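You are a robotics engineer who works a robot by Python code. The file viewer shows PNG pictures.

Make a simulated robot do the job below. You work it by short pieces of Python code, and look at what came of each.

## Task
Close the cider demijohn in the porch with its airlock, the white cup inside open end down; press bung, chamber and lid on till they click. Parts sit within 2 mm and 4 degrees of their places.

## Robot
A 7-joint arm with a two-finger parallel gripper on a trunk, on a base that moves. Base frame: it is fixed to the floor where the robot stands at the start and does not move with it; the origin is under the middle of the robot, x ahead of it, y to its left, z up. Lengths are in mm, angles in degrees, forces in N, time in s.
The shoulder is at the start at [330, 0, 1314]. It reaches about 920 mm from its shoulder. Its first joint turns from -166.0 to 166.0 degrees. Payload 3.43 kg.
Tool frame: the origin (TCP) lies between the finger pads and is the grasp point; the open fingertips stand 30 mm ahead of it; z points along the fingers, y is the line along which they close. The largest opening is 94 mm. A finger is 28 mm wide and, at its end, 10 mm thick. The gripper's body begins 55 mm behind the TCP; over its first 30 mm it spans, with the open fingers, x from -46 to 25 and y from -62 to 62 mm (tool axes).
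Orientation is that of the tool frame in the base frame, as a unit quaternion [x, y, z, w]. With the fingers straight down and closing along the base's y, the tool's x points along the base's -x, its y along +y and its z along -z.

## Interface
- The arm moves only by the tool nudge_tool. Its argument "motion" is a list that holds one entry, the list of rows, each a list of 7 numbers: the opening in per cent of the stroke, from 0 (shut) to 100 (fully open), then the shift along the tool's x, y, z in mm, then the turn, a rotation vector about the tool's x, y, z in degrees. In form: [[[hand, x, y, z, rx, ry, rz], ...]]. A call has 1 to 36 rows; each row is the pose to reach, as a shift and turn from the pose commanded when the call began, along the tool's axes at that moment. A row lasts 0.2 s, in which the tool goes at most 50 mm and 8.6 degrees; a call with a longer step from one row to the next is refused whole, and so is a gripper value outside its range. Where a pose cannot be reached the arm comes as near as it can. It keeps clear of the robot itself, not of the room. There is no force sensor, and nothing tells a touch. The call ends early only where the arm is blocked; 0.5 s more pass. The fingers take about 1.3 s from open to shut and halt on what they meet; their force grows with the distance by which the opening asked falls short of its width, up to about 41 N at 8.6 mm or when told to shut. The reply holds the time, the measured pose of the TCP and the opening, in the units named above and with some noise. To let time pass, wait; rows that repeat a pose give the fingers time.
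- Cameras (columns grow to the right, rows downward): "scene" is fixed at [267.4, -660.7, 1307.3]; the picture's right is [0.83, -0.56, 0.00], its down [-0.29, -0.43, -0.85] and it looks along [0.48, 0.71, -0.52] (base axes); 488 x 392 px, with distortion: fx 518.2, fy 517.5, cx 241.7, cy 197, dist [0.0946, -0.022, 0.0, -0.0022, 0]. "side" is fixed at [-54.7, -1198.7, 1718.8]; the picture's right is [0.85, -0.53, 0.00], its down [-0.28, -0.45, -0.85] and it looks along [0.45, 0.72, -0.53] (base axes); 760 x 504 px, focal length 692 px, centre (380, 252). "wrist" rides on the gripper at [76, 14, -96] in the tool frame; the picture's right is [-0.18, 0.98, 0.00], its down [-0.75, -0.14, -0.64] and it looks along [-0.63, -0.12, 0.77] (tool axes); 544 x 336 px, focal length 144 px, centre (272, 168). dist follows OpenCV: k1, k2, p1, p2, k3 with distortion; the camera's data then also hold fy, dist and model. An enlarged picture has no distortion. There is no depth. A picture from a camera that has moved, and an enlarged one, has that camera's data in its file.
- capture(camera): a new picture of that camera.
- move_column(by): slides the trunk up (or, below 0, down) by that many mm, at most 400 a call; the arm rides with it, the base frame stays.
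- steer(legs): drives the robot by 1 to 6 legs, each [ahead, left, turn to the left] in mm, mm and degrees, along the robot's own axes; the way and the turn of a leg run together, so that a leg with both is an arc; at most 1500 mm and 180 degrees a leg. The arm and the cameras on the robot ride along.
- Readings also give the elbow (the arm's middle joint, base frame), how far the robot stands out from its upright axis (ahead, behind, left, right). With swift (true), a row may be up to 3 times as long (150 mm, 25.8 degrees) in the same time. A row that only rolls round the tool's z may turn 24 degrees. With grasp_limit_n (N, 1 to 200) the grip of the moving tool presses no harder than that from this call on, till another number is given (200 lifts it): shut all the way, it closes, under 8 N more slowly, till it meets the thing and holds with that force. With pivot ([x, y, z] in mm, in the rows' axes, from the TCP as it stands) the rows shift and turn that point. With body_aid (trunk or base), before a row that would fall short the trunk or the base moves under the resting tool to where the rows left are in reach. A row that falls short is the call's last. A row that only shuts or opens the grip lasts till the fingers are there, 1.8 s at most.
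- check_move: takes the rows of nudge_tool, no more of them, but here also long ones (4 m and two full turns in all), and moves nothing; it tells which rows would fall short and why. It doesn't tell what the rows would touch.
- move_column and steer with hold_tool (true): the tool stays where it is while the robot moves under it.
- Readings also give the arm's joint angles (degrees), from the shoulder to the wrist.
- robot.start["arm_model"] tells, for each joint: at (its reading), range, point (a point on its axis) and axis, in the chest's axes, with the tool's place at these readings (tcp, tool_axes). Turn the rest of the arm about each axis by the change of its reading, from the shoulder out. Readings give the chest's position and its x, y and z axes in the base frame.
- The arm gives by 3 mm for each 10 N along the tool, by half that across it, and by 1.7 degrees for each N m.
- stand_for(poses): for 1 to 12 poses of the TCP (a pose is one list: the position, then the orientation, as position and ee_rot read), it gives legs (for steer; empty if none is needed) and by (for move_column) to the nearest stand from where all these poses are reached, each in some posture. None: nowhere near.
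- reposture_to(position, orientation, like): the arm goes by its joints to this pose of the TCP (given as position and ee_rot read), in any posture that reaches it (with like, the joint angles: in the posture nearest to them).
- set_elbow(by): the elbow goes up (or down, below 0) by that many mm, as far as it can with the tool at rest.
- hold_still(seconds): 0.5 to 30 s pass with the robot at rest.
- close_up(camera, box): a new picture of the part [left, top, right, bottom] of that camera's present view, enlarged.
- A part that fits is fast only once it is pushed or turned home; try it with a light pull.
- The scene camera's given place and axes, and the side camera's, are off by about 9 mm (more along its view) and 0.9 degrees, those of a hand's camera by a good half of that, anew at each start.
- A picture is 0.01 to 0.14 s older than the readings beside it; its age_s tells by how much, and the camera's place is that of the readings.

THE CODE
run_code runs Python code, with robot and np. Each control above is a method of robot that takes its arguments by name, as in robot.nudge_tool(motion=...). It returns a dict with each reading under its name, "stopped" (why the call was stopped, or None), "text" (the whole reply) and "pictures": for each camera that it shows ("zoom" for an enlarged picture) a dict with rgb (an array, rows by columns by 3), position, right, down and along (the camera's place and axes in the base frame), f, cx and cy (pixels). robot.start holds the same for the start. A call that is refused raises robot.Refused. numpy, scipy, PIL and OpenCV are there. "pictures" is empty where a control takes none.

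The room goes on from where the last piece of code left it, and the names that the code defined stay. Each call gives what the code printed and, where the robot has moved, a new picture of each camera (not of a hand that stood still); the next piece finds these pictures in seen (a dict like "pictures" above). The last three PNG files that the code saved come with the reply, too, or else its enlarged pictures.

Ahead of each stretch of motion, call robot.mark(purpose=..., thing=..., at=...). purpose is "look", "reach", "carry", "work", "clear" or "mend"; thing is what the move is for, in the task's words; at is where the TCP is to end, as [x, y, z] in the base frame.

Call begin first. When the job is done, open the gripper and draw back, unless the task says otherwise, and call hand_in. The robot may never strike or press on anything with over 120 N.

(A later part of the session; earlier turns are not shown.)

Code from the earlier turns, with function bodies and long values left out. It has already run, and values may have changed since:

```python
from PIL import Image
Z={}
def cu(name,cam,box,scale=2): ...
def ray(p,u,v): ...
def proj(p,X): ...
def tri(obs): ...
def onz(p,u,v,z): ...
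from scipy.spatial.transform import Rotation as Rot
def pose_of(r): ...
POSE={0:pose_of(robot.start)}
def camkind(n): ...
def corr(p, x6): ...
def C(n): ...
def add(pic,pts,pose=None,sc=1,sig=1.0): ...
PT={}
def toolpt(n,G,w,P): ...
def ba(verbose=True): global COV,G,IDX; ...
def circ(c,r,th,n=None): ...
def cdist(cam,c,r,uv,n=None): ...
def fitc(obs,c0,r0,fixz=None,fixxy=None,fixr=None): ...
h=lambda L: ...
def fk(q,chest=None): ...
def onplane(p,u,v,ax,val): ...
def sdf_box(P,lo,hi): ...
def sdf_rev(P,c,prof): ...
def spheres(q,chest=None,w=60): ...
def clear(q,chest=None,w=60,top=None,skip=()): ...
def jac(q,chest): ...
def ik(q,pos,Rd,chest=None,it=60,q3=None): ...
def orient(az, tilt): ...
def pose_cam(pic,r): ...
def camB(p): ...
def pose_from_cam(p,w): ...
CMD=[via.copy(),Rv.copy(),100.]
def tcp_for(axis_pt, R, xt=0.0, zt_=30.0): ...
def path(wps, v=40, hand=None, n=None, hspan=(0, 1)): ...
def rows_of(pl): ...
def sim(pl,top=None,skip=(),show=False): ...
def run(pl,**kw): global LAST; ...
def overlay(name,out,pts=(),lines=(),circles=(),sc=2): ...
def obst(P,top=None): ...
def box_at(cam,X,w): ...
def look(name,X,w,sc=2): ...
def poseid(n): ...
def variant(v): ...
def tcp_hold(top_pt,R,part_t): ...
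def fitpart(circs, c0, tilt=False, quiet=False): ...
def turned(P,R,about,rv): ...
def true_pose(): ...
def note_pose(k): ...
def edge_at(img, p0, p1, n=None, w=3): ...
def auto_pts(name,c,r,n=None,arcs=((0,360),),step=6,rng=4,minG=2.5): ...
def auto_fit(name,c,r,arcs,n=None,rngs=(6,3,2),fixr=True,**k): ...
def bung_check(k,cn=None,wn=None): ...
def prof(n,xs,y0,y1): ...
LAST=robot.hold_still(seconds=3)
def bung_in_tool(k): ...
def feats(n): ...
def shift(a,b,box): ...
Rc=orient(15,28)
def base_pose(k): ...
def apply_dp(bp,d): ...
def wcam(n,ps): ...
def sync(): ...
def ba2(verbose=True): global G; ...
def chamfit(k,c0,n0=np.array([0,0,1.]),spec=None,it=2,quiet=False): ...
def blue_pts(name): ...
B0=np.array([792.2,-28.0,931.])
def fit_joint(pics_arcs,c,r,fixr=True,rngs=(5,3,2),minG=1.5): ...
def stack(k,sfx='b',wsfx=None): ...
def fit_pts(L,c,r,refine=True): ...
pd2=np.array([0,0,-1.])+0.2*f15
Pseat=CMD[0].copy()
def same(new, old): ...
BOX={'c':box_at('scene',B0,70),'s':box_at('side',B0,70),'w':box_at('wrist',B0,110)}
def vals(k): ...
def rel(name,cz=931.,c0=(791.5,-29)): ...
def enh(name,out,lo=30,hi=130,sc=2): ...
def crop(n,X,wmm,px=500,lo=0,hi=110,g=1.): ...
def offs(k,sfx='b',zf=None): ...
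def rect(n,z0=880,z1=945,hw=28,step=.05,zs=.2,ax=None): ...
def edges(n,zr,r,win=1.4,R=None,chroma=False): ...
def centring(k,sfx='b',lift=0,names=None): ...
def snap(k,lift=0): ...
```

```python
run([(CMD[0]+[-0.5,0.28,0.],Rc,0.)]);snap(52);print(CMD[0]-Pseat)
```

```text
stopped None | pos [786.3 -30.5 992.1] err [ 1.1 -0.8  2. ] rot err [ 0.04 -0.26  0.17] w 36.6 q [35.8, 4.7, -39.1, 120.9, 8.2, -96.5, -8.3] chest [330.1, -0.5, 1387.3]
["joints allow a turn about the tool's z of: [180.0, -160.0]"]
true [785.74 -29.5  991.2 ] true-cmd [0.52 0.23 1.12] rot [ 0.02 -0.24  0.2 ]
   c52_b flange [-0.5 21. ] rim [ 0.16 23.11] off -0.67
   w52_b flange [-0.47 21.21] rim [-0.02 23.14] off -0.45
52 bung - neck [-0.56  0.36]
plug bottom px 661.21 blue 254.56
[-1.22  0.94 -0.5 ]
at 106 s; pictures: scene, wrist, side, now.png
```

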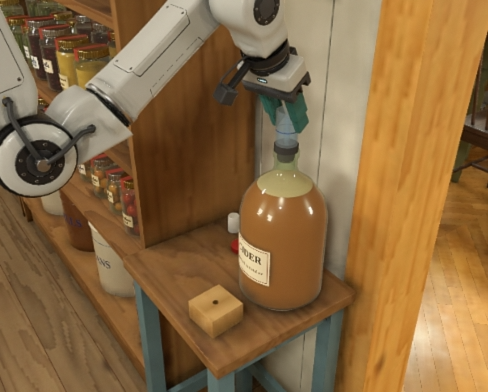

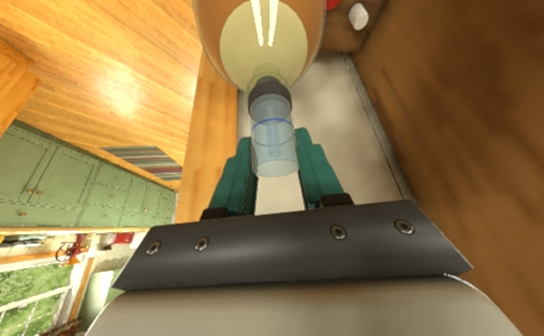

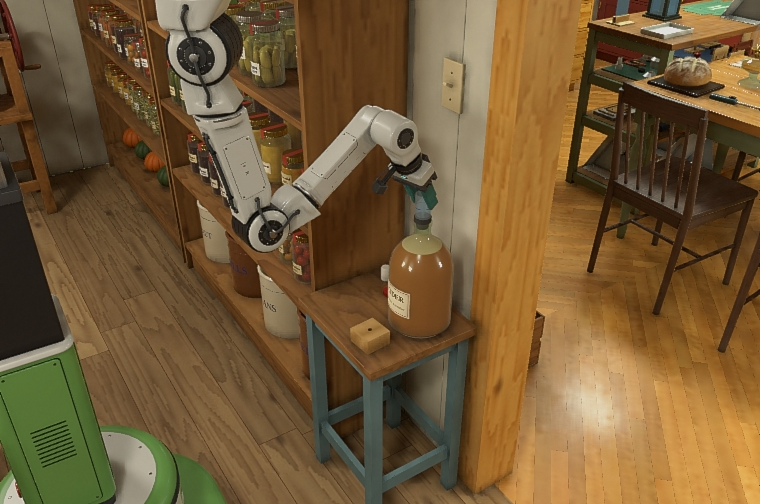

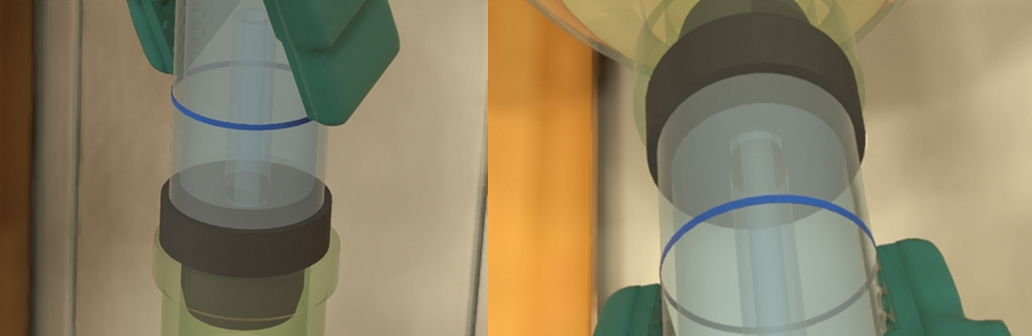

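```python
AXc=Pseat+[0.3,0.1,0]+[5.76,1.3,0]      # the commanded place of the chamber's axis, at TCP height
def twist_pose(az,press,tilt=28):
    Q=Rot.from_euler('z',az-15,degrees=True).as_matrix()
    return AXc-Q@np.array([5.76,1.3,0])+Q@pd2*press, orient(az,tilt), 0.
for a1 in (-60,100):
    azs=np.linspace(15,a1,int(abs(a1-15)/7.5)+2)[1:]
    sim([twist_pose(a,0) for a in azs],skip=('cham',),show=True)
print([ (j['range']) for j in robot.start['arm_model']['joints']] if 'joints' in robot.start['arm_model'] else robot.start['arm_model'])
```

```text
0 [787. -30. 991.] [ 35.   4. -40. 120.   4. -96.  -1.] 0.0
1 [787. -29. 991.] [ 33.   4. -40. 120.  -0. -95.   6.] 0.0
2 [787. -28. 991.] [ 32.   4. -41. 119.  -4. -95.  14.] 0.0
3 [787. -28. 991.] [ 31.   5. -42. 118.  -8. -96.  21.] 0.0
4 [787. -27. 991.] [ 30.   5. -43. 117. -11. -97.  29.] 0.0
5 [787. -26. 991.] [ 28.   6. -43. 115. -14. -98.  37.] 0.0
6 [788. -26. 991.] [  27.    7.  -44.  114.  -16. -100.   44.] 0.0
7 [788. -25. 991.] [  25.    9.  -44.  112.  -18. -102.   52.] 0.0
8 [789. -25. 991.] [  24.   10.  -44.  110.  -19. -105.   60.] 0.0
9 [789. -24. 991.] [  22.   12.  -44.  108.  -20. -108.   67.] 0.0
10 [790. -24. 991.] [  20.   14.  -43.  106.  -20. -111.   74.] 0.0
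11 rows; end q [  20.   14.  -43.  106.  -20. -111.   74.] {'panel': (60, 'wrist', 10), 'wall': (80, 'body', 10), 'demi': (44, 'fing', 0), 'table': (360, 'fing', 0)}
every row is in reach
0 [787. -31. 991.] [ 37.   6. -38. 121.  13. -98. -15.] 0.0
1 [787. -32. 991.] [  38.    7.  -38.  120.   17. -100.  -21.] 0.0
2 [788. -33. 991.] [  39.    8.  -38.  119.   22. -101.  -28.] 0.0
3 [788. -33. 991.] [  40.   10.  -37.  118.   26. -103.  -34.] 0.0
4 [789. -34. 991.] [  40.   11.  -37.  117.   30. -105.  -40.] 0.0
5 [789. -34. 991.] [  41.   13.  -37.  115.   34. -107.  -45.] 0.0
6 [790. -34. 991.] [  41.   15.  -37.  113.   37. -109.  -51.] 0.0
7 [790. -35. 991.] [  41.   17.  -38.  111.   41. -111.  -56.] 0.0
8 [791. -35. 991.] [  42.   19.  -38.  109.   44. -113.  -61.] 0.0
9 [792. -35. 991.] [  41.   21.  -39.  107.   46. -115.  -66.] 0.0
10 [793. -35. 991.] [  45.   24.  -44.  105.   51. -115.  -70.] 0.6
11 [793. -35. 991.] [  47.   28.  -50.  103.   55. -115.  -74.] 0.2
12 rows; end q [  47.   28.  -50.  103.   55. -115.  -74.] {'panel': (182, 'wrist', 0), 'wall': (59, 'wrist', 11), 'demi': (44, 'fing', 0), 'table': (360, 'fing', 0)}
every row is in reach
{'at': [-1.81, 56.27, 65.33, 82.97, -51.84, -106.09, -67.97], 'range': [[-164.0, 164.0], [-66.0, 124.0], [-147.0, 147.0], [2.0, 147.0], [-164.0, 164.0], [-115.0, 115.0], [-172.0, 172.0]], 'point': [[-0.3, 0.0, 100.3], [-0.3, 0.0, 0.3], [92.2, 3.0, -61.5], [317.9, -24.0, -192.7], [385.6, -112.7, -185.8], [406.2, -336.2, -124.0], [406.3, -336.2, -194.0]], 'axis': [[0.0002, 0.0, -1.0], [0.0317, -0.9995, 0.0], [0.8313, 0.0263, -0.5552], [-0.4911, -0.4331, -0.7558], [0.3602, -0.891, 0.2766], [-0.9271, -0.3749, -0.0004], [0.0001, 0.0008, -1.0]], 'slides': [False, False, False, False, False, False, False], 'tcp': [406.3, -336.1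, -329.0], 'tool_axes': [[-1.0, 0.0003, -0.0001], [0.0003, 1.0, 0.0008], [0.0001, 0.0008, -1.0]]}
at 106 s; pictures: scene, wrist, side
```

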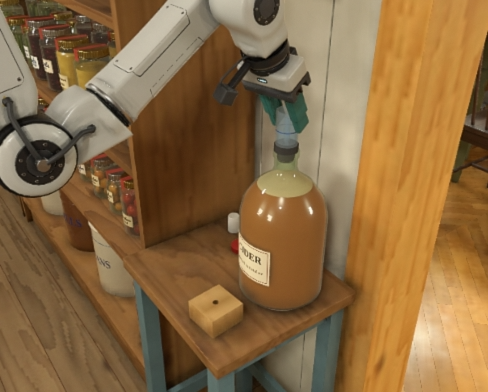

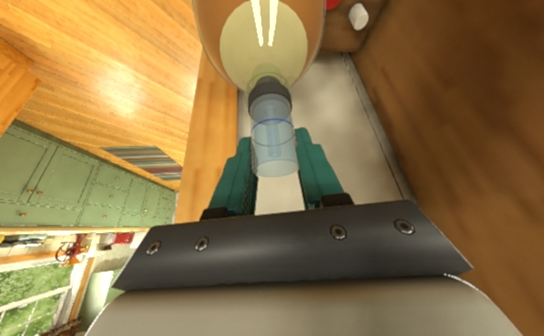

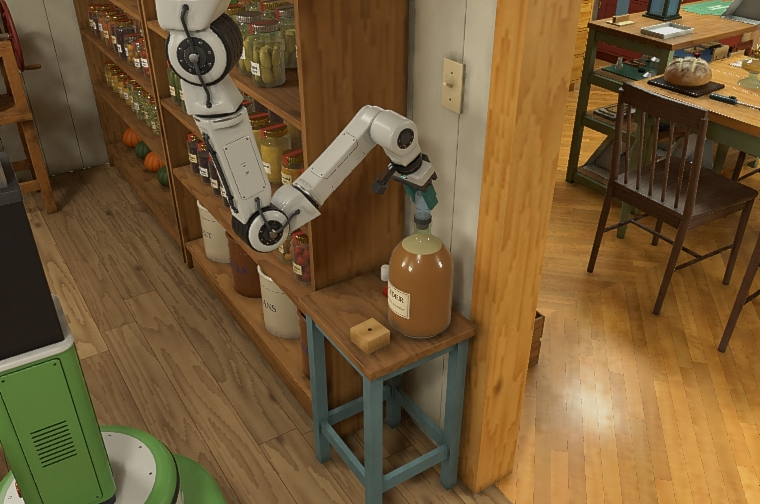

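```python
pl=[twist_pose(15,s) for s in (2,5,8)]
pl+=[twist_pose(a,8) for a in (13,9,4,-1,-6,-11,-16,-21,-26,-31,-36,-40,-43,-45)]
pl+=[twist_pose(-45,s) for s in (11,14,14,10,6,3,1.5)]
robot.mark(purpose='work',thing='bung',at=twist_pose(-45,0)[0].round(1).tolist())
run(pl);note_pose(53)
cu('c53_b','scene',BOX['c']);cu('w53_b','wrist',BOX['w']);sync();centring(53)
```

```text
stopped None | pos [788.5 -26.7 991.1] err [-0.2 -1.6  2. ] rot err [-0.05  0.1   0.14] w 36.1 q [26.2, 10.2, -46.0, 110.5, -18.6, -104.6, 58.2] chest [330.2, -0.7, 1386.9]
["joints allow a turn about the tool's z of: [110.0, -320.0]"]
true [788.36 -24.31 990.67] true-cmd [-0.35  0.83  1.59] rot [-0.05  0.12  0.06]
c53_b (392, 488, 3) 3566.1 -60.6 563.7
w53_b (336, 544, 3) 712.3 276.9 439.8
   c53_b flange [ 0.28 20.98] rim [ 0.23 23.1 ] off 0.05
   w53_b flange [ 0.47 21.03] rim [ 0.42 23.12] off 0.05
53 bung - neck [-0.   -0.08]
at 111 s; pictures: scene, wrist, side, c53_b.png, w53_b.png
```

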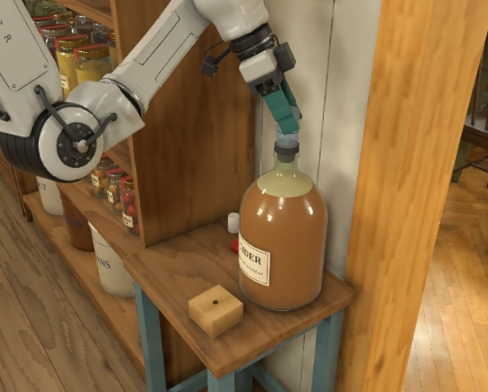

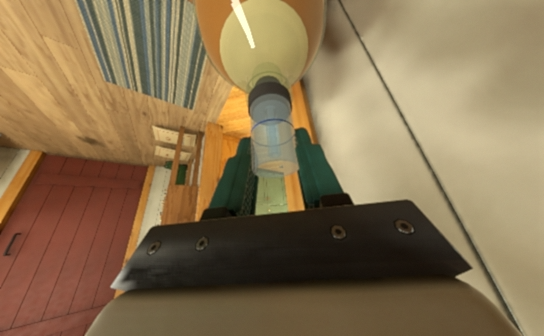

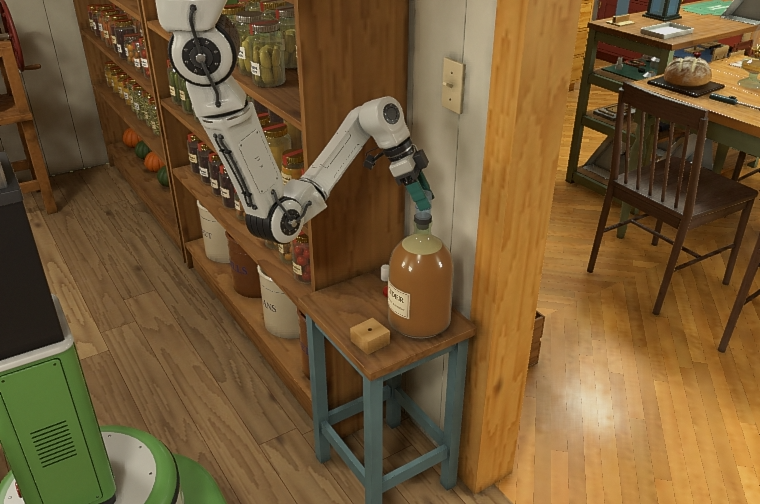

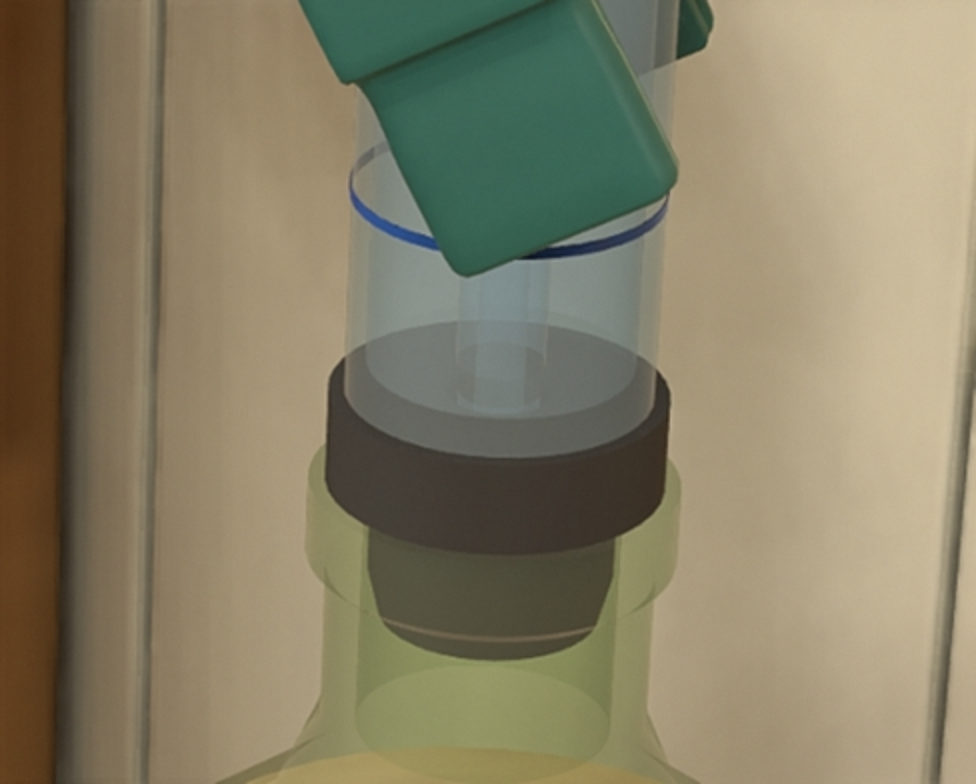

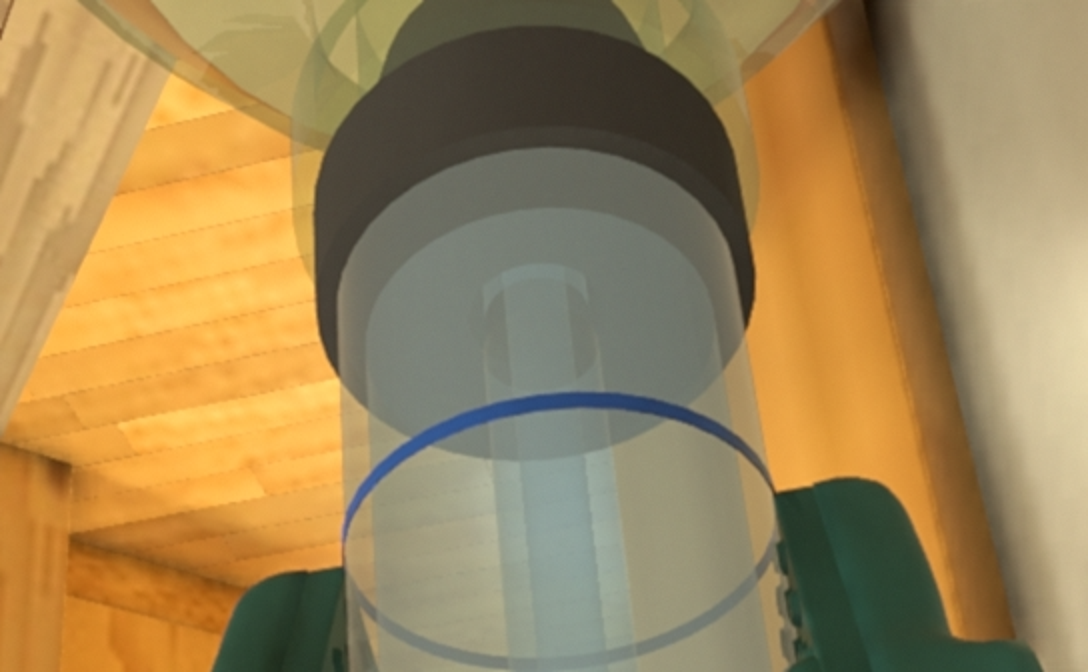

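```python
P,R,_=twist_pose(-45,0)
robot.mark(purpose='work',thing='bung',at=(P+[0,0,2]).round(1).tolist())
run([(P+[0,0,0.4],R,0.),(P+[0,0,2.2],R,0.)]);snap(54)
im=Z['c53_b']['rgb'];print('before: plug bottom px',edge_at(im,(490,635),(490,675))[1].round(2))
```

```text
stopped None | pos [788.5 -26.7 991.1] err [ 0.  -1.8 -1.7] rot err [-0.05  0.1   0.14] w 36.1 q [26.1, 10.2, -45.9, 110.6, -18.5, -104.7, 58.1] chest [330.4, -0.6, 1386.9]
["joints allow a turn about the tool's z of: [110.0, -320.0]"]
true [788.42 -24.29 990.68] true-cmd [-0.07  0.64 -2.1 ] rot [-0.05  0.19  0.08]
   c54_b flange [ 0.28 20.98] rim [ 0.22 23.09] off 0.06
   w54_b flange [ 0.47 21.03] rim [ 0.43 23.13] off 0.05
54 bung - neck [ 0.01 -0.08]
numpy/_core/fromnumeric.py:3860: RuntimeWarning: Mean of empty slice.
  return _methods._mean(a, axis=axis, dtype=dtype,
numpy/_core/_methods.py:144: RuntimeWarning: invalid value encountered in scalar divide
  ret = ret.dtype.type(ret / rcount)
plug bottom px 660.65 blue nan
before: plug bottom px 660.76
at 112 s; pictures: scene, wrist, side, now.png
```

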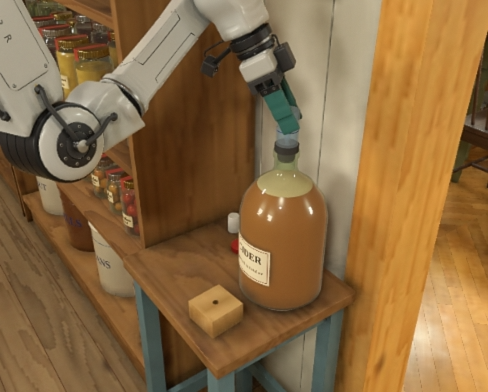

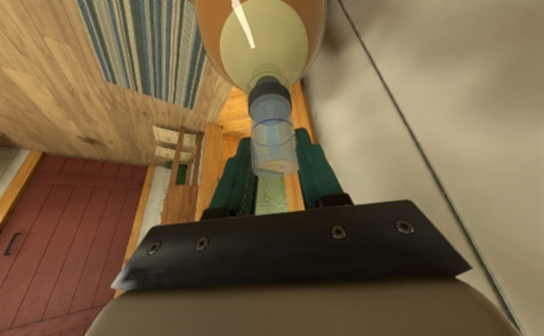

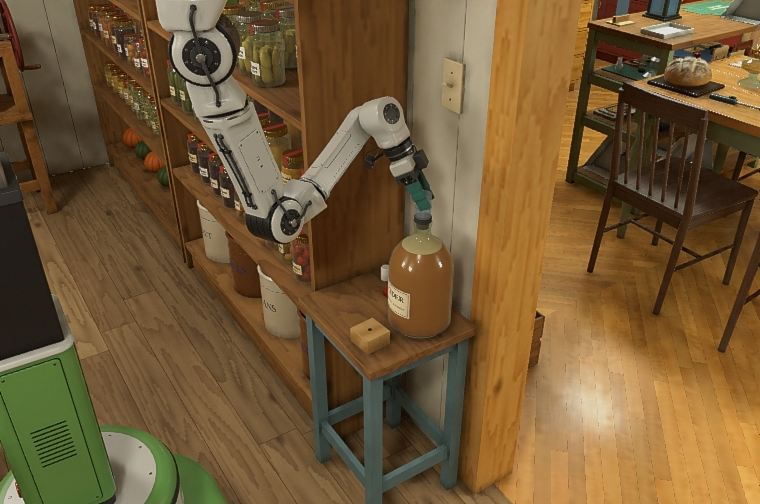

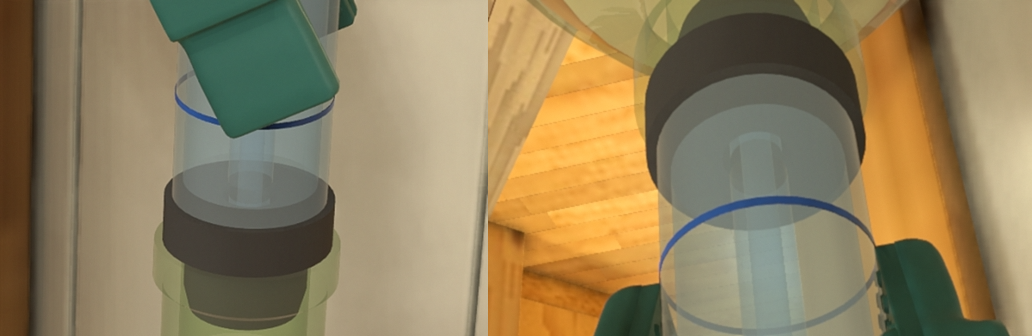

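```python
look('c54_cup',[825,186,640],60);look('s54_cup',[815,160,640],70)
look('c54_lab',[740,-30,700],120)
print(PT.keys())
for n in PT:
    print(n,PT[n].round(1),proj(C('c54_lab'),PT[n]).round(1)*2) if n.startswith('L') or n.startswith('l') else None
```

```text
c54_cup (392, 488, 3) 4222.1 306.4 -8.0
s54_cup (504, 760, 3) 7517.1 293.1 -30.3
c54_lab (392, 488, 3) 2111.2 173.5 -72.5
dict_keys(['T_led', 'blkFt', 'blkLt', 'blkNb', 'blkNt', 'blkRb', 'blkRt', 'bung', 'labb', 'labt', 'cupt'])
labb [726.6 -77.2 684.1] [566.4 580.4]
labt [726.7 -77.2 759.1] [576.2 309. ]
at 112 s; pictures: c54_cup.png, s54_cup.png, c54_lab.png
```

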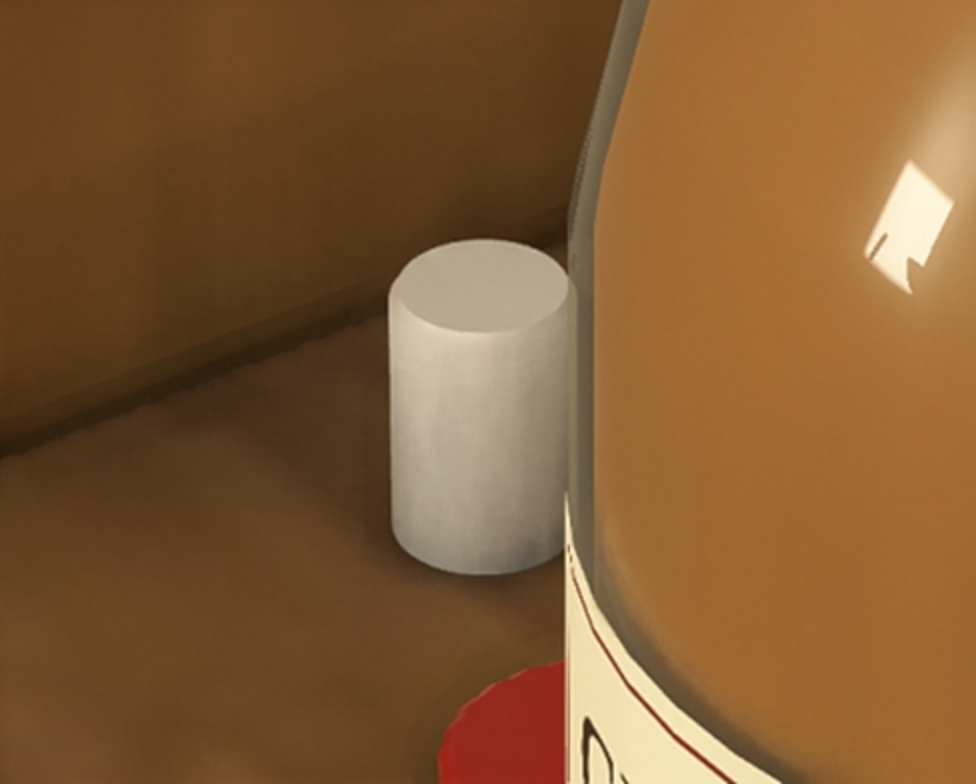

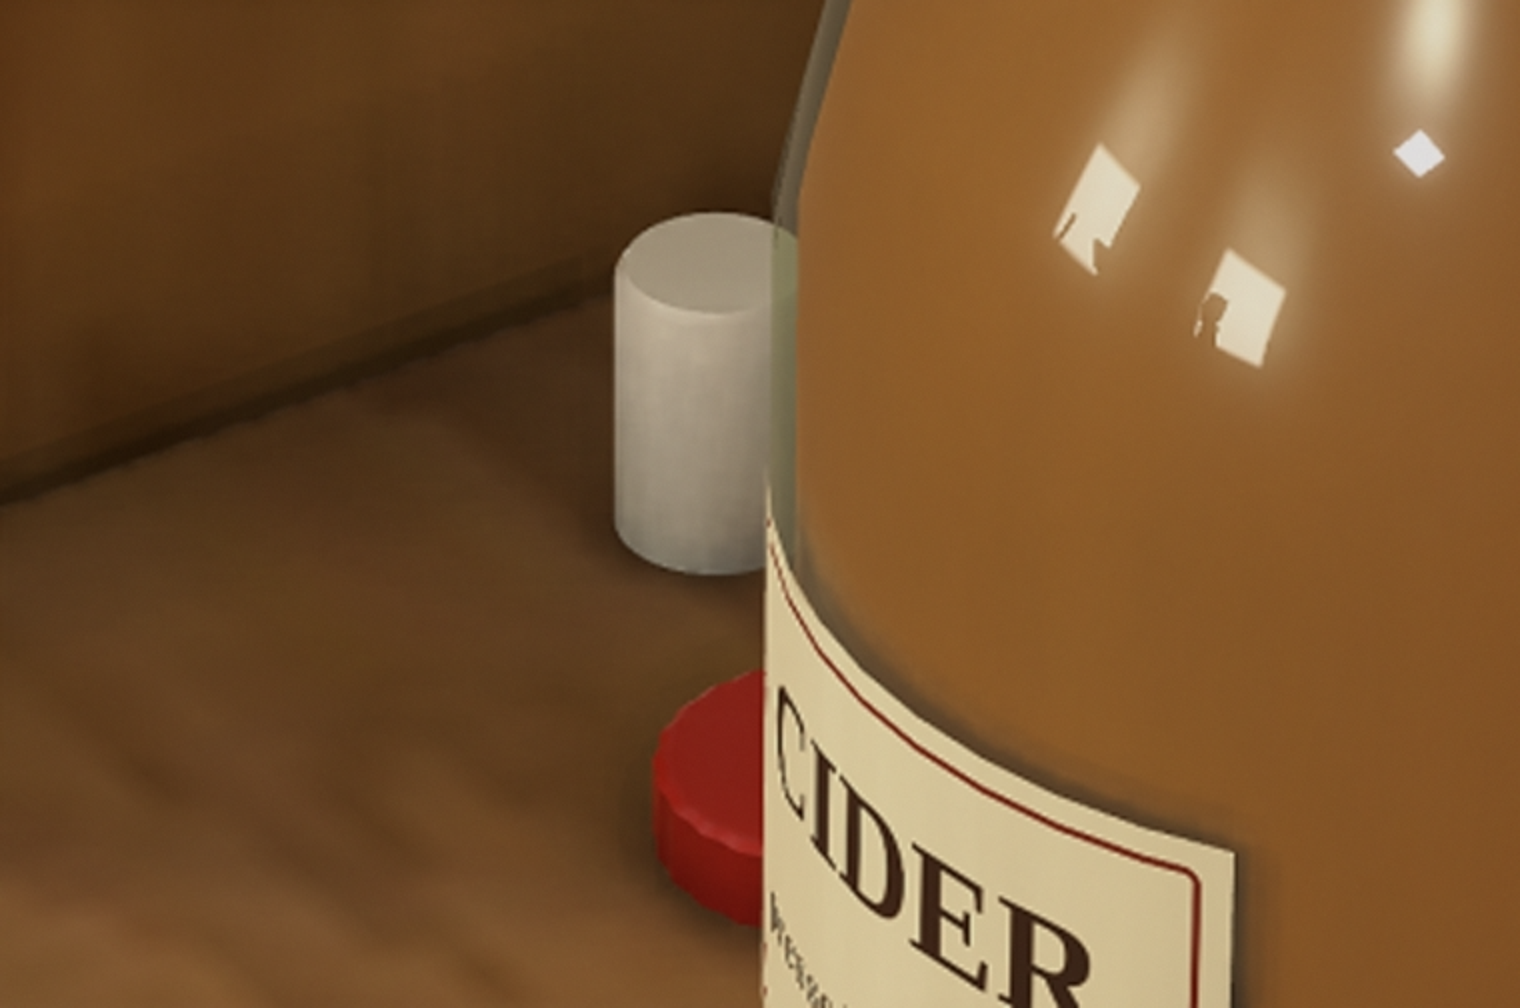

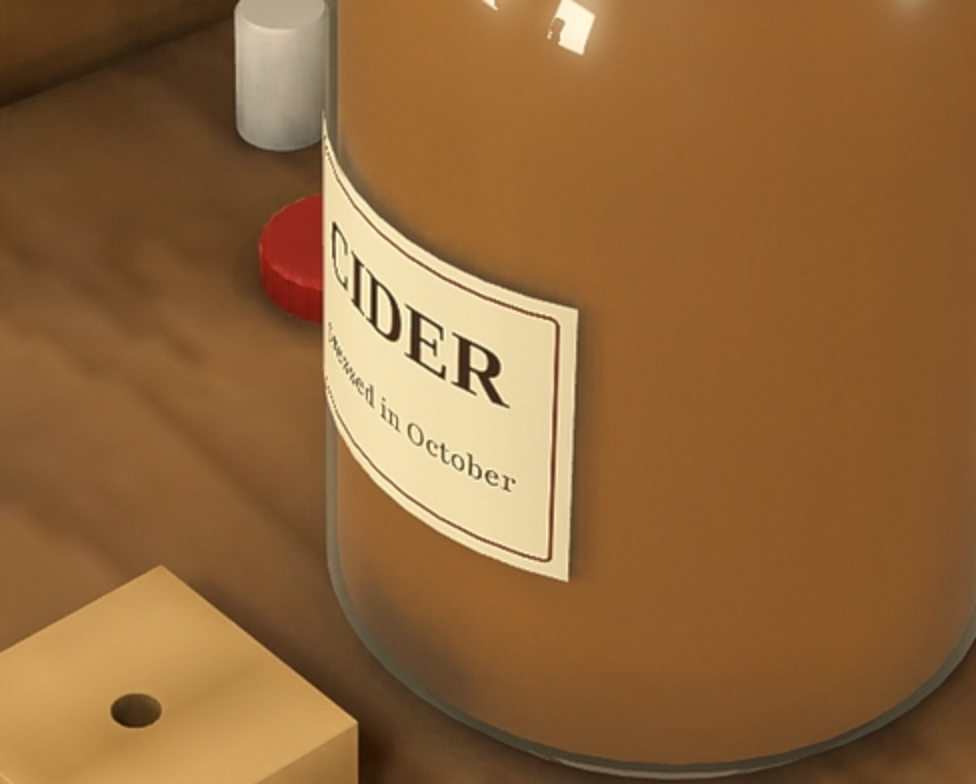

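```python
print(PT['cupt'])
print(fit_joint([('c54_cup',[(100,260)]),('s54_cup',[(100,260)]),('w3_cup',[(100,260)])],[825,186,660],12.2,False,rngs=(8,5,3,2)))
print(fit_joint([('c54_cup',[(-80,60)]),('s54_cup',[(-80,20)]),('w3_cup',[(-80,80)])],[825,186,619.5],13.2,False,rngs=(8,5,3,2)))
```

```text
[824.05 185.24 659.6 ]
(array([824.59, 185.57, 659.46]), np.float64(11.8), [27, 25, 25], 0.18)
(array([825.02, 186.05, 618.91]), np.float64(13.22), [22, 17, 27], 0.19)
at 112 s; pictures: none, as the robot has not moved
```

```python
TOP=992
CUP=np.array([824.8,185.8,659.5])
def fdir(az): return np.array([np.cos(np.radians(az)),np.sin(np.radians(az)),0])
def low(t): return 30*np.cos(np.radians(t))+14*np.sin(np.radians(t))
def corner_fwd(t): return 30*np.sin(np.radians(t))-14*np.cos(np.radians(t))
def cup_tcp(az,t,depth=9.5,ahead=3.5): return CUP-fdir(az)*(corner_fwd(t)+ahead)+[0,0,low(t)-depth]
ch=np.array(LAST['chest position'])
for az,t in [(40,28),(50,28),(60,28),(50,22),(60,22),(40,34),(50,34),(30,34)]:
    R=orient(az,t);G_=cup_tcp(az,t);pre=G_-R[:,2]*20+[0,0,22]
    P0=CMD[0]
    pl=path([(P0-fdir(-45)*48+[0,0,18],orient(-40,28)),(np.array([745,75,960.]),orient(0,t)),(np.array([785,140,820.]),orient(az-12,t)),(pre,R),(G_,R)],v=36,hand=52,hspan=(0,.01))
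    q=np.array(LAST['joint angles']);worst={}
    for i,(p,R_,h_) in enumerate(pl):
        q,e=ik(q,p,R_,ch);c_=clear(q,ch,49,skip=('cham','table'))
        if i<4: c_.pop('demi')
        for k,v in c_.items():
            if k not in worst or v[0]<worst[k][0]: worst[k]=v+(i,)
    print(az,t,len(pl),q.round(),round(e,1),worst,'end',c_)
```

```text
40 28 18 [  7.  20. -56.  50.  21. -35.  -3.] 0.0 {'panel': (5, 'wrist', 16), 'wall': (57, 'body', 17), 'demi': (30, 'fing', 4)} end {'panel': (5, 'wrist'), 'wall': (57, 'body'), 'demi': (40, 'wrist')}
50 28 19 [  8.  22. -55.  49.  31. -37. -21.] 0.0 {'panel': (12, 'body', 18), 'wall': (51, 'body', 18), 'demi': (28, 'wrist', 18)} end {'panel': (12, 'body'), 'wall': (51, 'body'), 'demi': (28, 'wrist')}
60 28 21 [  7.  25. -53.  47.  41. -40. -38.] 0.0 {'panel': (18, 'body', 20), 'wall': (47, 'body', 20), 'demi': (9, 'cam', 17)} end {'panel': (18, 'body'), 'wall': (47, 'body'), 'demi': (12, 'cam')}
50 22 19 [  4.  26. -57.  46.  31. -41. -16.] 0.0 {'panel': (-2, 'wrist', 18), 'wall': (44, 'body', 18), 'demi': (30, 'fing', 4)} end {'panel': (-2, 'wrist'), 'wall': (44, 'body'), 'demi': (36, 'cam')}
60 22 21 [  3.  28. -56.  43.  38. -43. -31.] 0.0 {'panel': (4, 'wrist', 20), 'wall': (42, 'body', 19), 'demi': (16, 'cam', 18)} end {'panel': (4, 'wrist'), 'wall': (42, 'body'), 'demi': (19, 'cam')}
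40 34 18 [  9.  17. -53.  52.  21. -29.  -8.] 0.0 {'panel': (13, 'body', 17), 'wall': (65, 'body', 17), 'demi': (30, 'fing', 4)} end {'panel': (13, 'body'), 'wall': (65, 'body'), 'demi': (32, 'wrist')}
50 34 19 [ 10.  19. -51.  51.  34. -33. -30.] 0.0 {'panel': (20, 'body', 18), 'wall': (58, 'body', 18), 'demi': (16, 'flange', 18)} end {'panel': (20, 'body'), 'wall': (58, 'body'), 'demi': (16, 'flange')}
30 34 18 [  8.  16. -55.  50.   5. -27.  16.] 0.0 {'panel': (5, 'wrist', 14), 'wall': (70, 'fing', 17), 'demi': (30, 'fing', 4)} end {'panel': (8, 'body'), 'wall': (70, 'fing'), 'demi': (43, 'body')}
at 112 s; pictures: none, as the robot has not moved
```

```python
t,R,_=POSE[54]
look('c54_h',t-R[:,2]*75,130);look('s54_h',t-R[:,2]*120,150)
def box_lines(t,R,xs,ys,zs):
    L=[]
    for z in zs: L.append([t+R@[x,y,z] for x,y in ((xs[0],ys[0]),(xs[1],ys[0]),(xs[1],ys[1]),(xs[0],ys[1]),(xs[0],ys[0]))])
    for x in xs:
        for y in ys: L.append([t+R@[x,y,z] for z in zs])
    return L
overlay('c54_h','o1',lines=box_lines(t,R,(-46,25),(-62,62),(-55,-85)))
t4,R4,_=POSE[4];overlay('c4_g','o2',lines=box_lines(t4,R4,(-46,25),(-62,62),(-55,-85)))
t3,R3,_=POSE[3];overlay('c3_grip','o3',lines=box_lines(t3,R3,(-46,25),(-62,62),(-55,-85))+[[[622,236,619],[910,236,619]]])
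```

```text
c54_h (392, 488, 3) 1951.4 156.4 677.8
s54_h (504, 760, 3) 3489.5 284.2 771.1
at 112 s; pictures: o1.png, o2.png, o3.png
```

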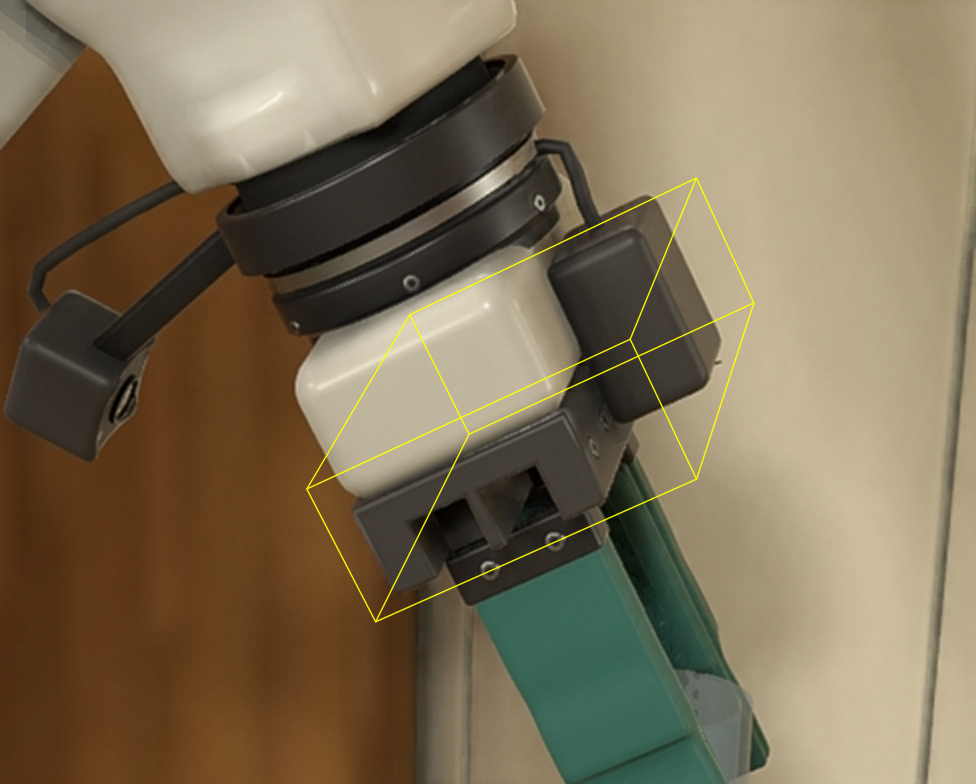

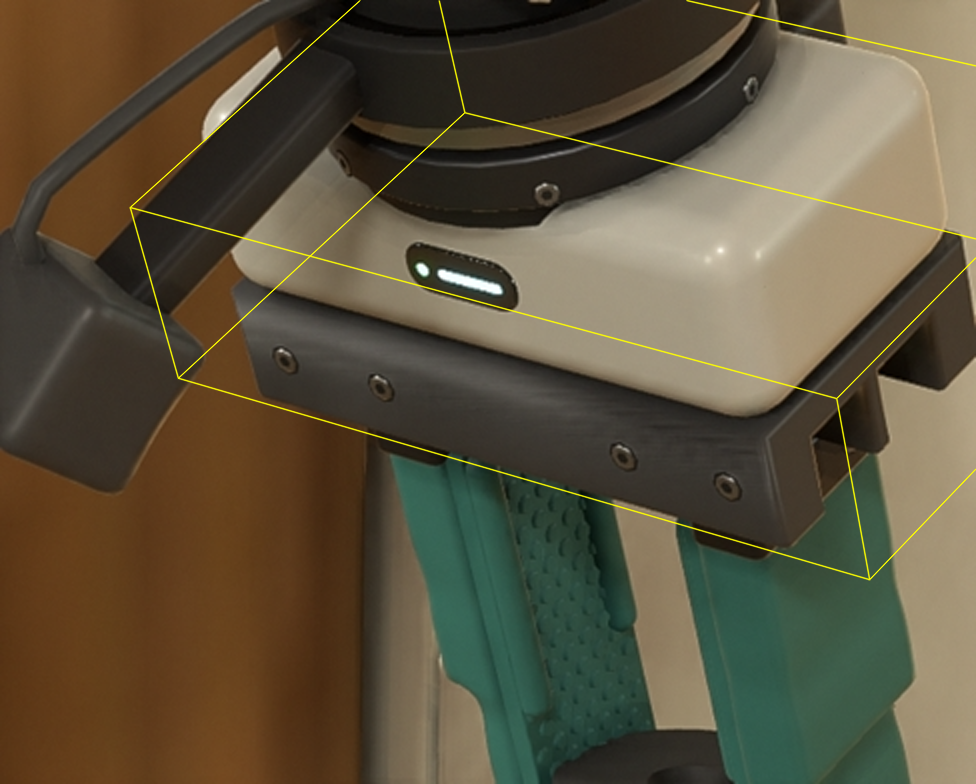

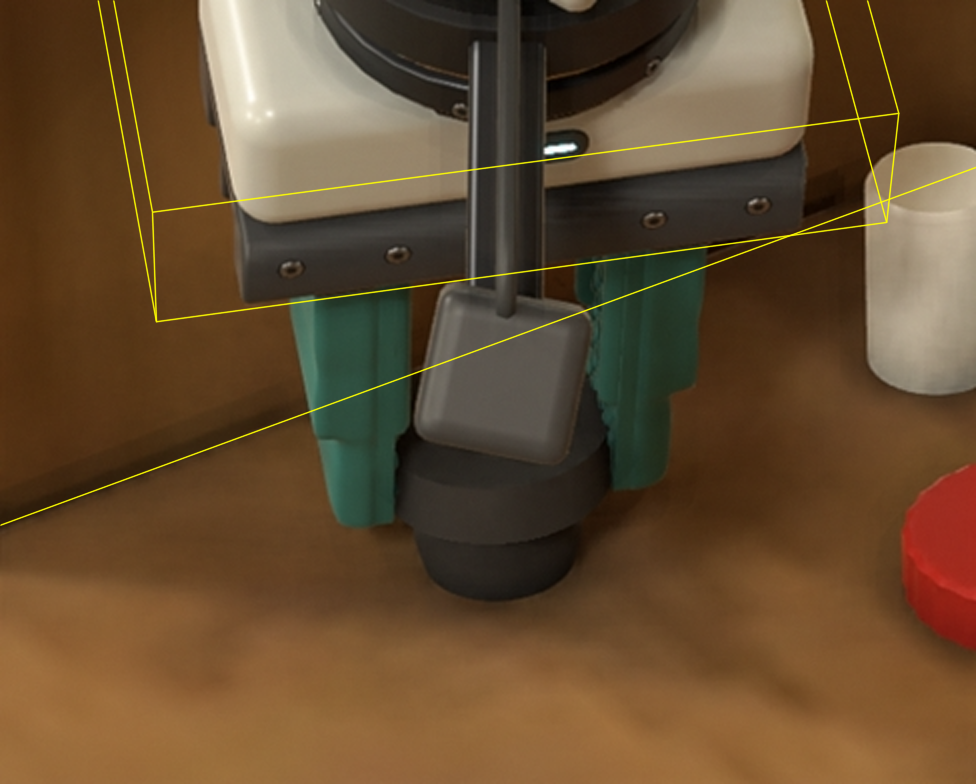

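```python
_sph0=spheres
def spheres(q,chest=None,w=60):
    n,P,r=_sph0(q,chest,w);t,R=fk(q,chest)[:2]
    keep=[i for i,k in enumerate(n) if k!='body'];n=[n[i] for i in keep];P=list(P[keep]);r=list(r[keep])
    for x in (-22,22):
        for y in (-45,0,45):
            for z in (-58,-78,-98): n.append('body');P.append(t+R@[x,y,z]);r.append(4.5)
    for y in (-25,25):
        for z in (-62,-100): n.append('motor');P.append(t+R@[-42,y,z]);r.append(5)
    return n,np.array(P),np.array(r)
def clear_all(q,ch,w,k='panel'):
    n,P,r=spheres(q,ch,w);d=obst(P)[k]-r;o={}
    for a,b in zip(n,d): o[a]=min(o.get(a,1e9),round(float(b)))
    return {a:b for a,b in o.items() if b<45}
for az,t in [(45,30),(50,28),(53,28),(50,30),(53,30),(47,32),(50,32)]:
    R=orient(az,t);G_=cup_tcp(az,t)
    for q3 in (-45,-55,-65):
        q,e=ik([8,22,-55,49,31,-37,-21],G_,R,ch,q3=q3)
        print(az,t,q.round(),round(e,1),'panel',clear_all(q,ch,49),'demi',clear_all(q,ch,49,'demi'))
```

```text
45 30 [  3.  19. -45.  50.  25. -35. -18.] 0.0 panel {'fore': 19, 'wrist': 11, 'fing': 17, 'body': 25, 'motor': 28} demi {'wrist': 31, 'flange': 32, 'cam': 41, 'body': 42}
45 30 [  9.  20. -55.  51.  26. -34. -14.] 0.0 panel {'fore': 21, 'wrist': 13, 'fing': 17, 'body': 25, 'motor': 28} demi {'wrist': 30, 'flange': 32, 'cam': 41, 'body': 42}
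45 30 [ 13.  22. -65.  51.  28. -33. -10.] 0.0 panel {'fore': 24, 'wrist': 16, 'fing': 17, 'body': 25, 'motor': 28} demi {'wrist': 30, 'flange': 32, 'cam': 41, 'body': 42}
50 28 [  3.  21. -45.  49.  29. -38. -25.] 0.0 panel {'fore': 20, 'wrist': 11, 'fing': 18, 'body': 27, 'motor': 27} demi {'wrist': 29, 'flange': 30, 'cam': 32, 'body': 44}
50 28 [  8.  22. -55.  49.  31. -37. -21.] 0.0 panel {'fore': 21, 'wrist': 13, 'fing': 18, 'body': 27, 'motor': 27} demi {'wrist': 28, 'flange': 30, 'cam': 32, 'body': 44}
50 28 [ 12.  24. -65.  50.  33. -35. -17.] 0.0 panel {'fore': 24, 'wrist': 15, 'fing': 18, 'body': 27, 'motor': 27} demi {'wrist': 28, 'flange': 30, 'cam': 32, 'body': 44}
53 28 [  3.  22. -45.  48.  32. -39. -30.] 0.0 panel {'fore': 22, 'wrist': 14, 'fing': 19, 'body': 29, 'motor': 28} demi {'wrist': 26, 'flange': 27, 'cam': 26}
53 28 [  8.  23. -55.  49.  34. -38. -26.] 0.0 panel {'fore': 24, 'wrist': 16, 'fing': 19, 'body': 29, 'motor': 28} demi {'wrist': 25, 'flange': 27, 'cam': 26}
53 28 [ 12.  25. -65.  49.  37. -36. -22.] 0.0 panel {'fore': 26, 'wrist': 18, 'fing': 19, 'body': 29, 'motor': 28} demi {'wrist': 24, 'flange': 27, 'cam': 26}
50 30 [  4.  20. -45.  50.  30. -37. -27.] 0.0 panel {'fore': 25, 'wrist': 17, 'fing': 19, 'body': 29, 'motor': 30} demi {'wrist': 25, 'flange': 25, 'cam': 31, 'body': 41}
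50 30 [  9.  21. -55.  50.  32. -35. -23.] 0.0 panel {'fore': 26, 'wrist': 18, 'fing': 19, 'body': 29, 'motor': 30} demi {'wrist': 24, 'flange': 25, 'cam': 31, 'body': 41}
50 30 [ 14.  23. -65.  51.  34. -34. -19.] 0.0 panel {'fore': 28, 'wrist': 20, 'fing': 19, 'body': 29, 'motor': 30} demi {'wrist': 23, 'flange': 25, 'cam': 31, 'body': 41}
53 30 [  4.  21. -45.  49.  33. -38. -32.] 0.0 panel {'fore': 28, 'wrist': 20, 'fing': 20, 'body': 32, 'motor': 31} demi {'wrist': 22, 'flange': 22, 'cam': 24, 'body': 41}
53 30 [  9.  22. -55.  50.  35. -36. -28.] 0.0 panel {'fore': 29, 'wrist': 21, 'fing': 20, 'body': 32, 'motor': 31} demi {'wrist': 21, 'flange': 22, 'cam': 24, 'body': 41}
53 30 [ 13.  24. -65.  50.  38. -34. -24.] 0.0 panel {'fore': 31, 'wrist': 23, 'fing': 20, 'body': 32, 'motor': 31} demi {'wrist': 20, 'flange': 22, 'cam': 24, 'body': 41}
47 32 [  5.  18. -45.  51.  28. -34. -24.] 0.0 panel {'fore': 26, 'wrist': 18, 'fing': 18, 'body': 29, 'motor': 32} demi {'wrist': 26, 'flange': 25, 'cam': 36, 'body': 38}
47 32 [ 10.  20. -55.  51.  29. -33. -20.] 0.0 panel {'fore': 28, 'wrist': 20, 'fing': 18, 'body': 29, 'motor': 32} demi {'wrist': 25, 'flange': 25, 'cam': 36, 'body': 38}
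47 32 [ 15.  21. -65.  52.  31. -31. -15.] 0.0 panel {'fore': 30, 'wrist': 22, 'fing': 18, 'body': 29, 'motor': 32} demi {'wrist': 24, 'flange': 25, 'cam': 36, 'body': 38}
50 32 [  5.  19. -45.  50.  31. -35. -29.] 0.0 panel {'fore': 30, 'wrist': 22, 'fing': 20, 'body': 32, 'motor': 33} demi {'wrist': 22, 'flange': 21, 'cam': 30, 'body': 38}
50 32 [ 10.  20. -55.  51.  33. -34. -25.] 0.0 panel {'fore': 31, 'wrist': 23, 'fing': 20, 'body': 32, 'motor': 33} demi {'wrist': 21, 'flange': 21, 'cam': 30, 'body': 38}
50 32 [ 15.  22. -65.  51.  35. -32. -21.] 0.0 panel {'fore': 33, 'wrist': 25, 'fing': 20, 'body': 32, 'motor': 33} demi {'wrist': 20, 'flange': 21, 'cam': 30, 'body': 38}
at 112 s; pictures: none, as the robot has not moved
```

```python
Ru=orient(50,31);Gu=cup_tcp(50,31);pre=Gu+[-4,-3,26];print(Gu)
P,R,_=twist_pose(-45,0)
_c=CMD[0].copy(),CMD[2];CMD[0]=P.copy();CMD[2]=52.
plA=path([(P-fdir(-45)*46+[0,0,14],orient(-42,28)),(np.array([738,70,965.]),orient(0,30)),(np.array([775,140,850.]),orient(40,31)),(np.array([806,170,755.]),Ru),(pre,Ru)],v=36)
CMD[0],CMD[2]=_c
sim(plA,skip=('cham',),show=True)
q=np.array(LAST['joint angles'])
for p,R_,h_ in plA:
    q,e=ik(q,p,R_,ch);print(p.round(),'panel',clear_all(q,ch,49),'demi',clear_all(q,ch,49,'demi'))
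```

```text
[820.33 180.48 682.93]
0 [781. -18. 994.] [  26.    9.  -46.  112.  -19. -106.   58.] 0.0
1 [ 761.    1. 1003.] [  25.    7.  -48.  116.  -21. -108.   57.] 0.0
2 [ 752.   17. 1004.] [  24.    5.  -49.  118.  -22. -107.   53.] 0.0
3 [ 747.   28. 1001.] [  25.    3.  -49.  120.  -22. -104.   47.] 0.0
4 [744.  38. 995.] [  25.    0.  -49.  121.  -21. -100.   41.] 0.0
5 [741.  47. 988.] [ 26.  -2. -49. 122. -20. -97.  34.] 0.0
6 [739.  55. 980.] [ 26.  -4. -48. 122. -18. -93.  27.] 0.0
7 [738.  64. 970.] [ 26.  -6. -47. 122. -16. -90.  20.] 0.0
8 [738.  75. 960.] [ 26.  -7. -47. 122. -13. -87.  13.] 0.0
9 [741.  87. 946.] [ 26.  -7. -46. 120. -10. -85.   7.] 0.0
10 [747.  99. 929.] [ 25.  -7. -45. 117.  -6. -82.   1.] 0.0
11 [754. 111. 908.] [ 25.  -6. -45. 113.  -1. -79.  -5.] 0.0
12 [763. 123. 885.] [ 25.  -4. -45. 109.   3. -75. -11.] 0.0
13 [771. 135. 861.] [ 24.  -2. -45. 103.   8. -72. -17.] 0.0
14 [780. 146. 835.] [ 24.   1. -45.  97.  11. -69. -22.] 0.0
15 [791. 157. 803.] [ 22.   4. -47.  89.  15. -63. -23.] 0.0
16 [802. 167. 769.] [ 20.   8. -48.  80.  19. -57. -26.] 0.0
17 [811. 174. 736.] [ 17.  13. -50.  70.  23. -49. -26.] 0.0
18 [815. 177. 716.] [ 14.  15. -51.  63.  26. -44. -25.] 0.0
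19 [816. 177. 709.] [ 13.  16. -51.  61.  27. -43. -25.] 0.0
20 rows; end q [ 13.  16. -51.  61.  27. -43. -25.] {'panel': (22, 'fing', 19), 'wall': (64, 'fing', 19), 'demi': (6, 'fing', 0), 'table': (78, 'fing', 19)}
every row is in reach
[781. -18. 994.] panel {} demi {'fing': 6}
[ 761.    1. 1003.] panel {} demi {'fing': 21}
[ 752.   17. 1004.] panel {'wrist': 41} demi {'fing': 27}
[ 747.   28. 1001.] panel {'wrist': 38} demi {'fing': 30}
[744.  38. 995.] panel {'wrist': 38} demi {'fing': 32}
[741.  47. 988.] panel {'wrist': 40} demi {'fing': 35}
[739.  55. 980.] panel {'wrist': 42} demi {'fing': 39}
[738.  64. 970.] panel {'wrist': 44} demi {'fing': 43}
[738.  75. 960.] panel {} demi {}
[741.  87. 946.] panel {} demi {}
[747.  99. 929.] panel {} demi {}
[754. 111. 908.] panel {} demi {}
[763. 123. 885.] panel {} demi {}
[771. 135. 861.] panel {} demi {}
[780. 146. 835.] panel {'wrist': 42} demi {}
[791. 157. 803.] panel {'fore': 44, 'wrist': 36, 'fing': 41} demi {'body': 44}
[802. 167. 769.] panel {'fore': 40, 'wrist': 32, 'fing': 32, 'body': 43} demi {'cam': 35, 'body': 39}
[811. 174. 736.] panel {'fore': 35, 'wrist': 27, 'fing': 26, 'body': 37, 'motor': 38} demi {'flange': 37, 'cam': 29, 'body': 35}
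[815. 177. 716.] panel {'fore': 32, 'wrist': 24, 'fing': 23, 'body': 34, 'motor': 35} demi {'wrist': 36, 'flange': 31, 'cam': 29, 'body': 35}
[816. 177. 709.] panel {'fore': 31, 'wrist': 23, 'fing': 22, 'body': 34, 'motor': 34} demi {'wrist': 33, 'flange': 30, 'cam': 29, 'body': 36}
at 112 s; pictures: scene, wrist, side
```

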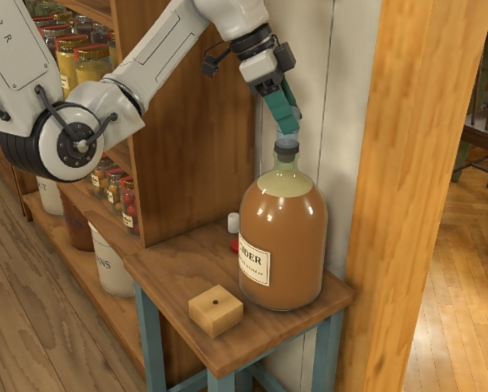

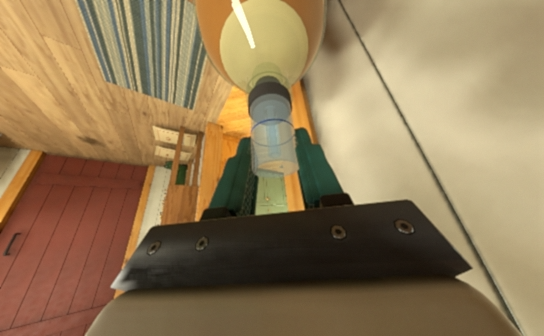

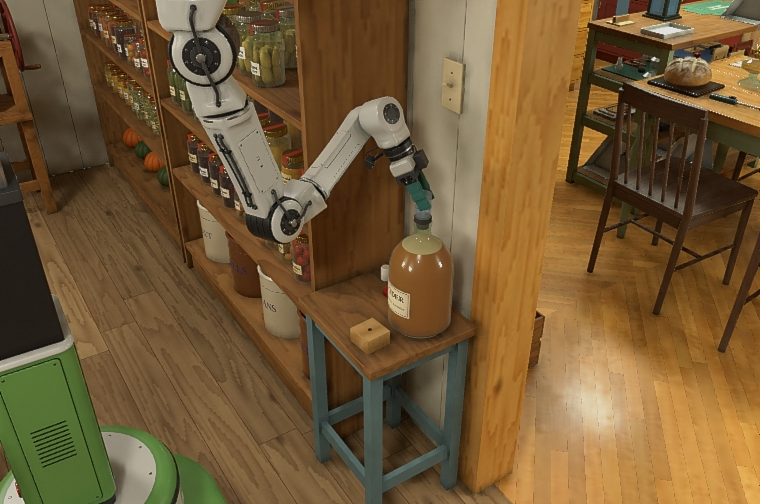

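```python
robot.mark(purpose='clear',thing='chamber',at=P.round(1).tolist())
run([(P,R,0.),(P,R,52.)])
plA=path([(P-fdir(-45)*44+[0,0,14],orient(-42,28)),(np.array([735,48,975.]),orient(-6,30)),(np.array([770,132,860.]),orient(38,31)),(np.array([806,170,755.]),Ru),(pre,Ru)],v=36)
sim(plA,skip=('cham',))
robot.mark(purpose='reach',thing='white cup',at=Gu.round(1).tolist())
run(plA);note_pose(55)
look('w55_b',CUP,130);look('c55_b',CUP+[0,0,10],80);look('c55_n',B0+[0,0,20],90);sync()
```

```text
stopped None | pos [788.9 -26.5 990.6] err [ 0.4 -1.6  0. ] rot err [-0.05  0.1   0.14] w 49.2 q [26.1, 10.2, -45.9, 110.4, -18.5, -104.6, 58.2] chest [330.2, -0.5, 1387.1]
["joints allow a turn about the tool's z of: [110.0, -320.0]"]
20 rows; end q [ 13.  16. -51.  60.  27. -42. -25.] {'panel': (22, 'fing', 19), 'wall': (64, 'fing', 19), 'demi': (7, 'fing', 0), 'table': (78, 'fing', 19)}
every row is in reach
stopped None | pos [816.9 177.5 708.9] err [ 0.6  0.  -0. ] rot err [0.03 0.15 0.14] w 49.2 q [12.7, 16.5, -50.2, 60.2, 27.1, -42.6, -25.8] chest [330.2, -0.5, 1387.4]
["joints allow a turn about the tool's z of: [210.0, -310.0]"]
true [817.33 174.8  709.45] true-cmd [ 1.   -2.67  0.52] rot [-0.03  0.24  0.09]
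w55_b (336, 544, 3) 598.0 267.9 356.7
c55_b (392, 488, 3) 3164.6 290.5 104.2
c55_n (392, 488, 3) 2786.7 0.7 542.0
at 118 s; pictures: scene, wrist, side, w55_b.png, c55_b.png, c55_n.png
```

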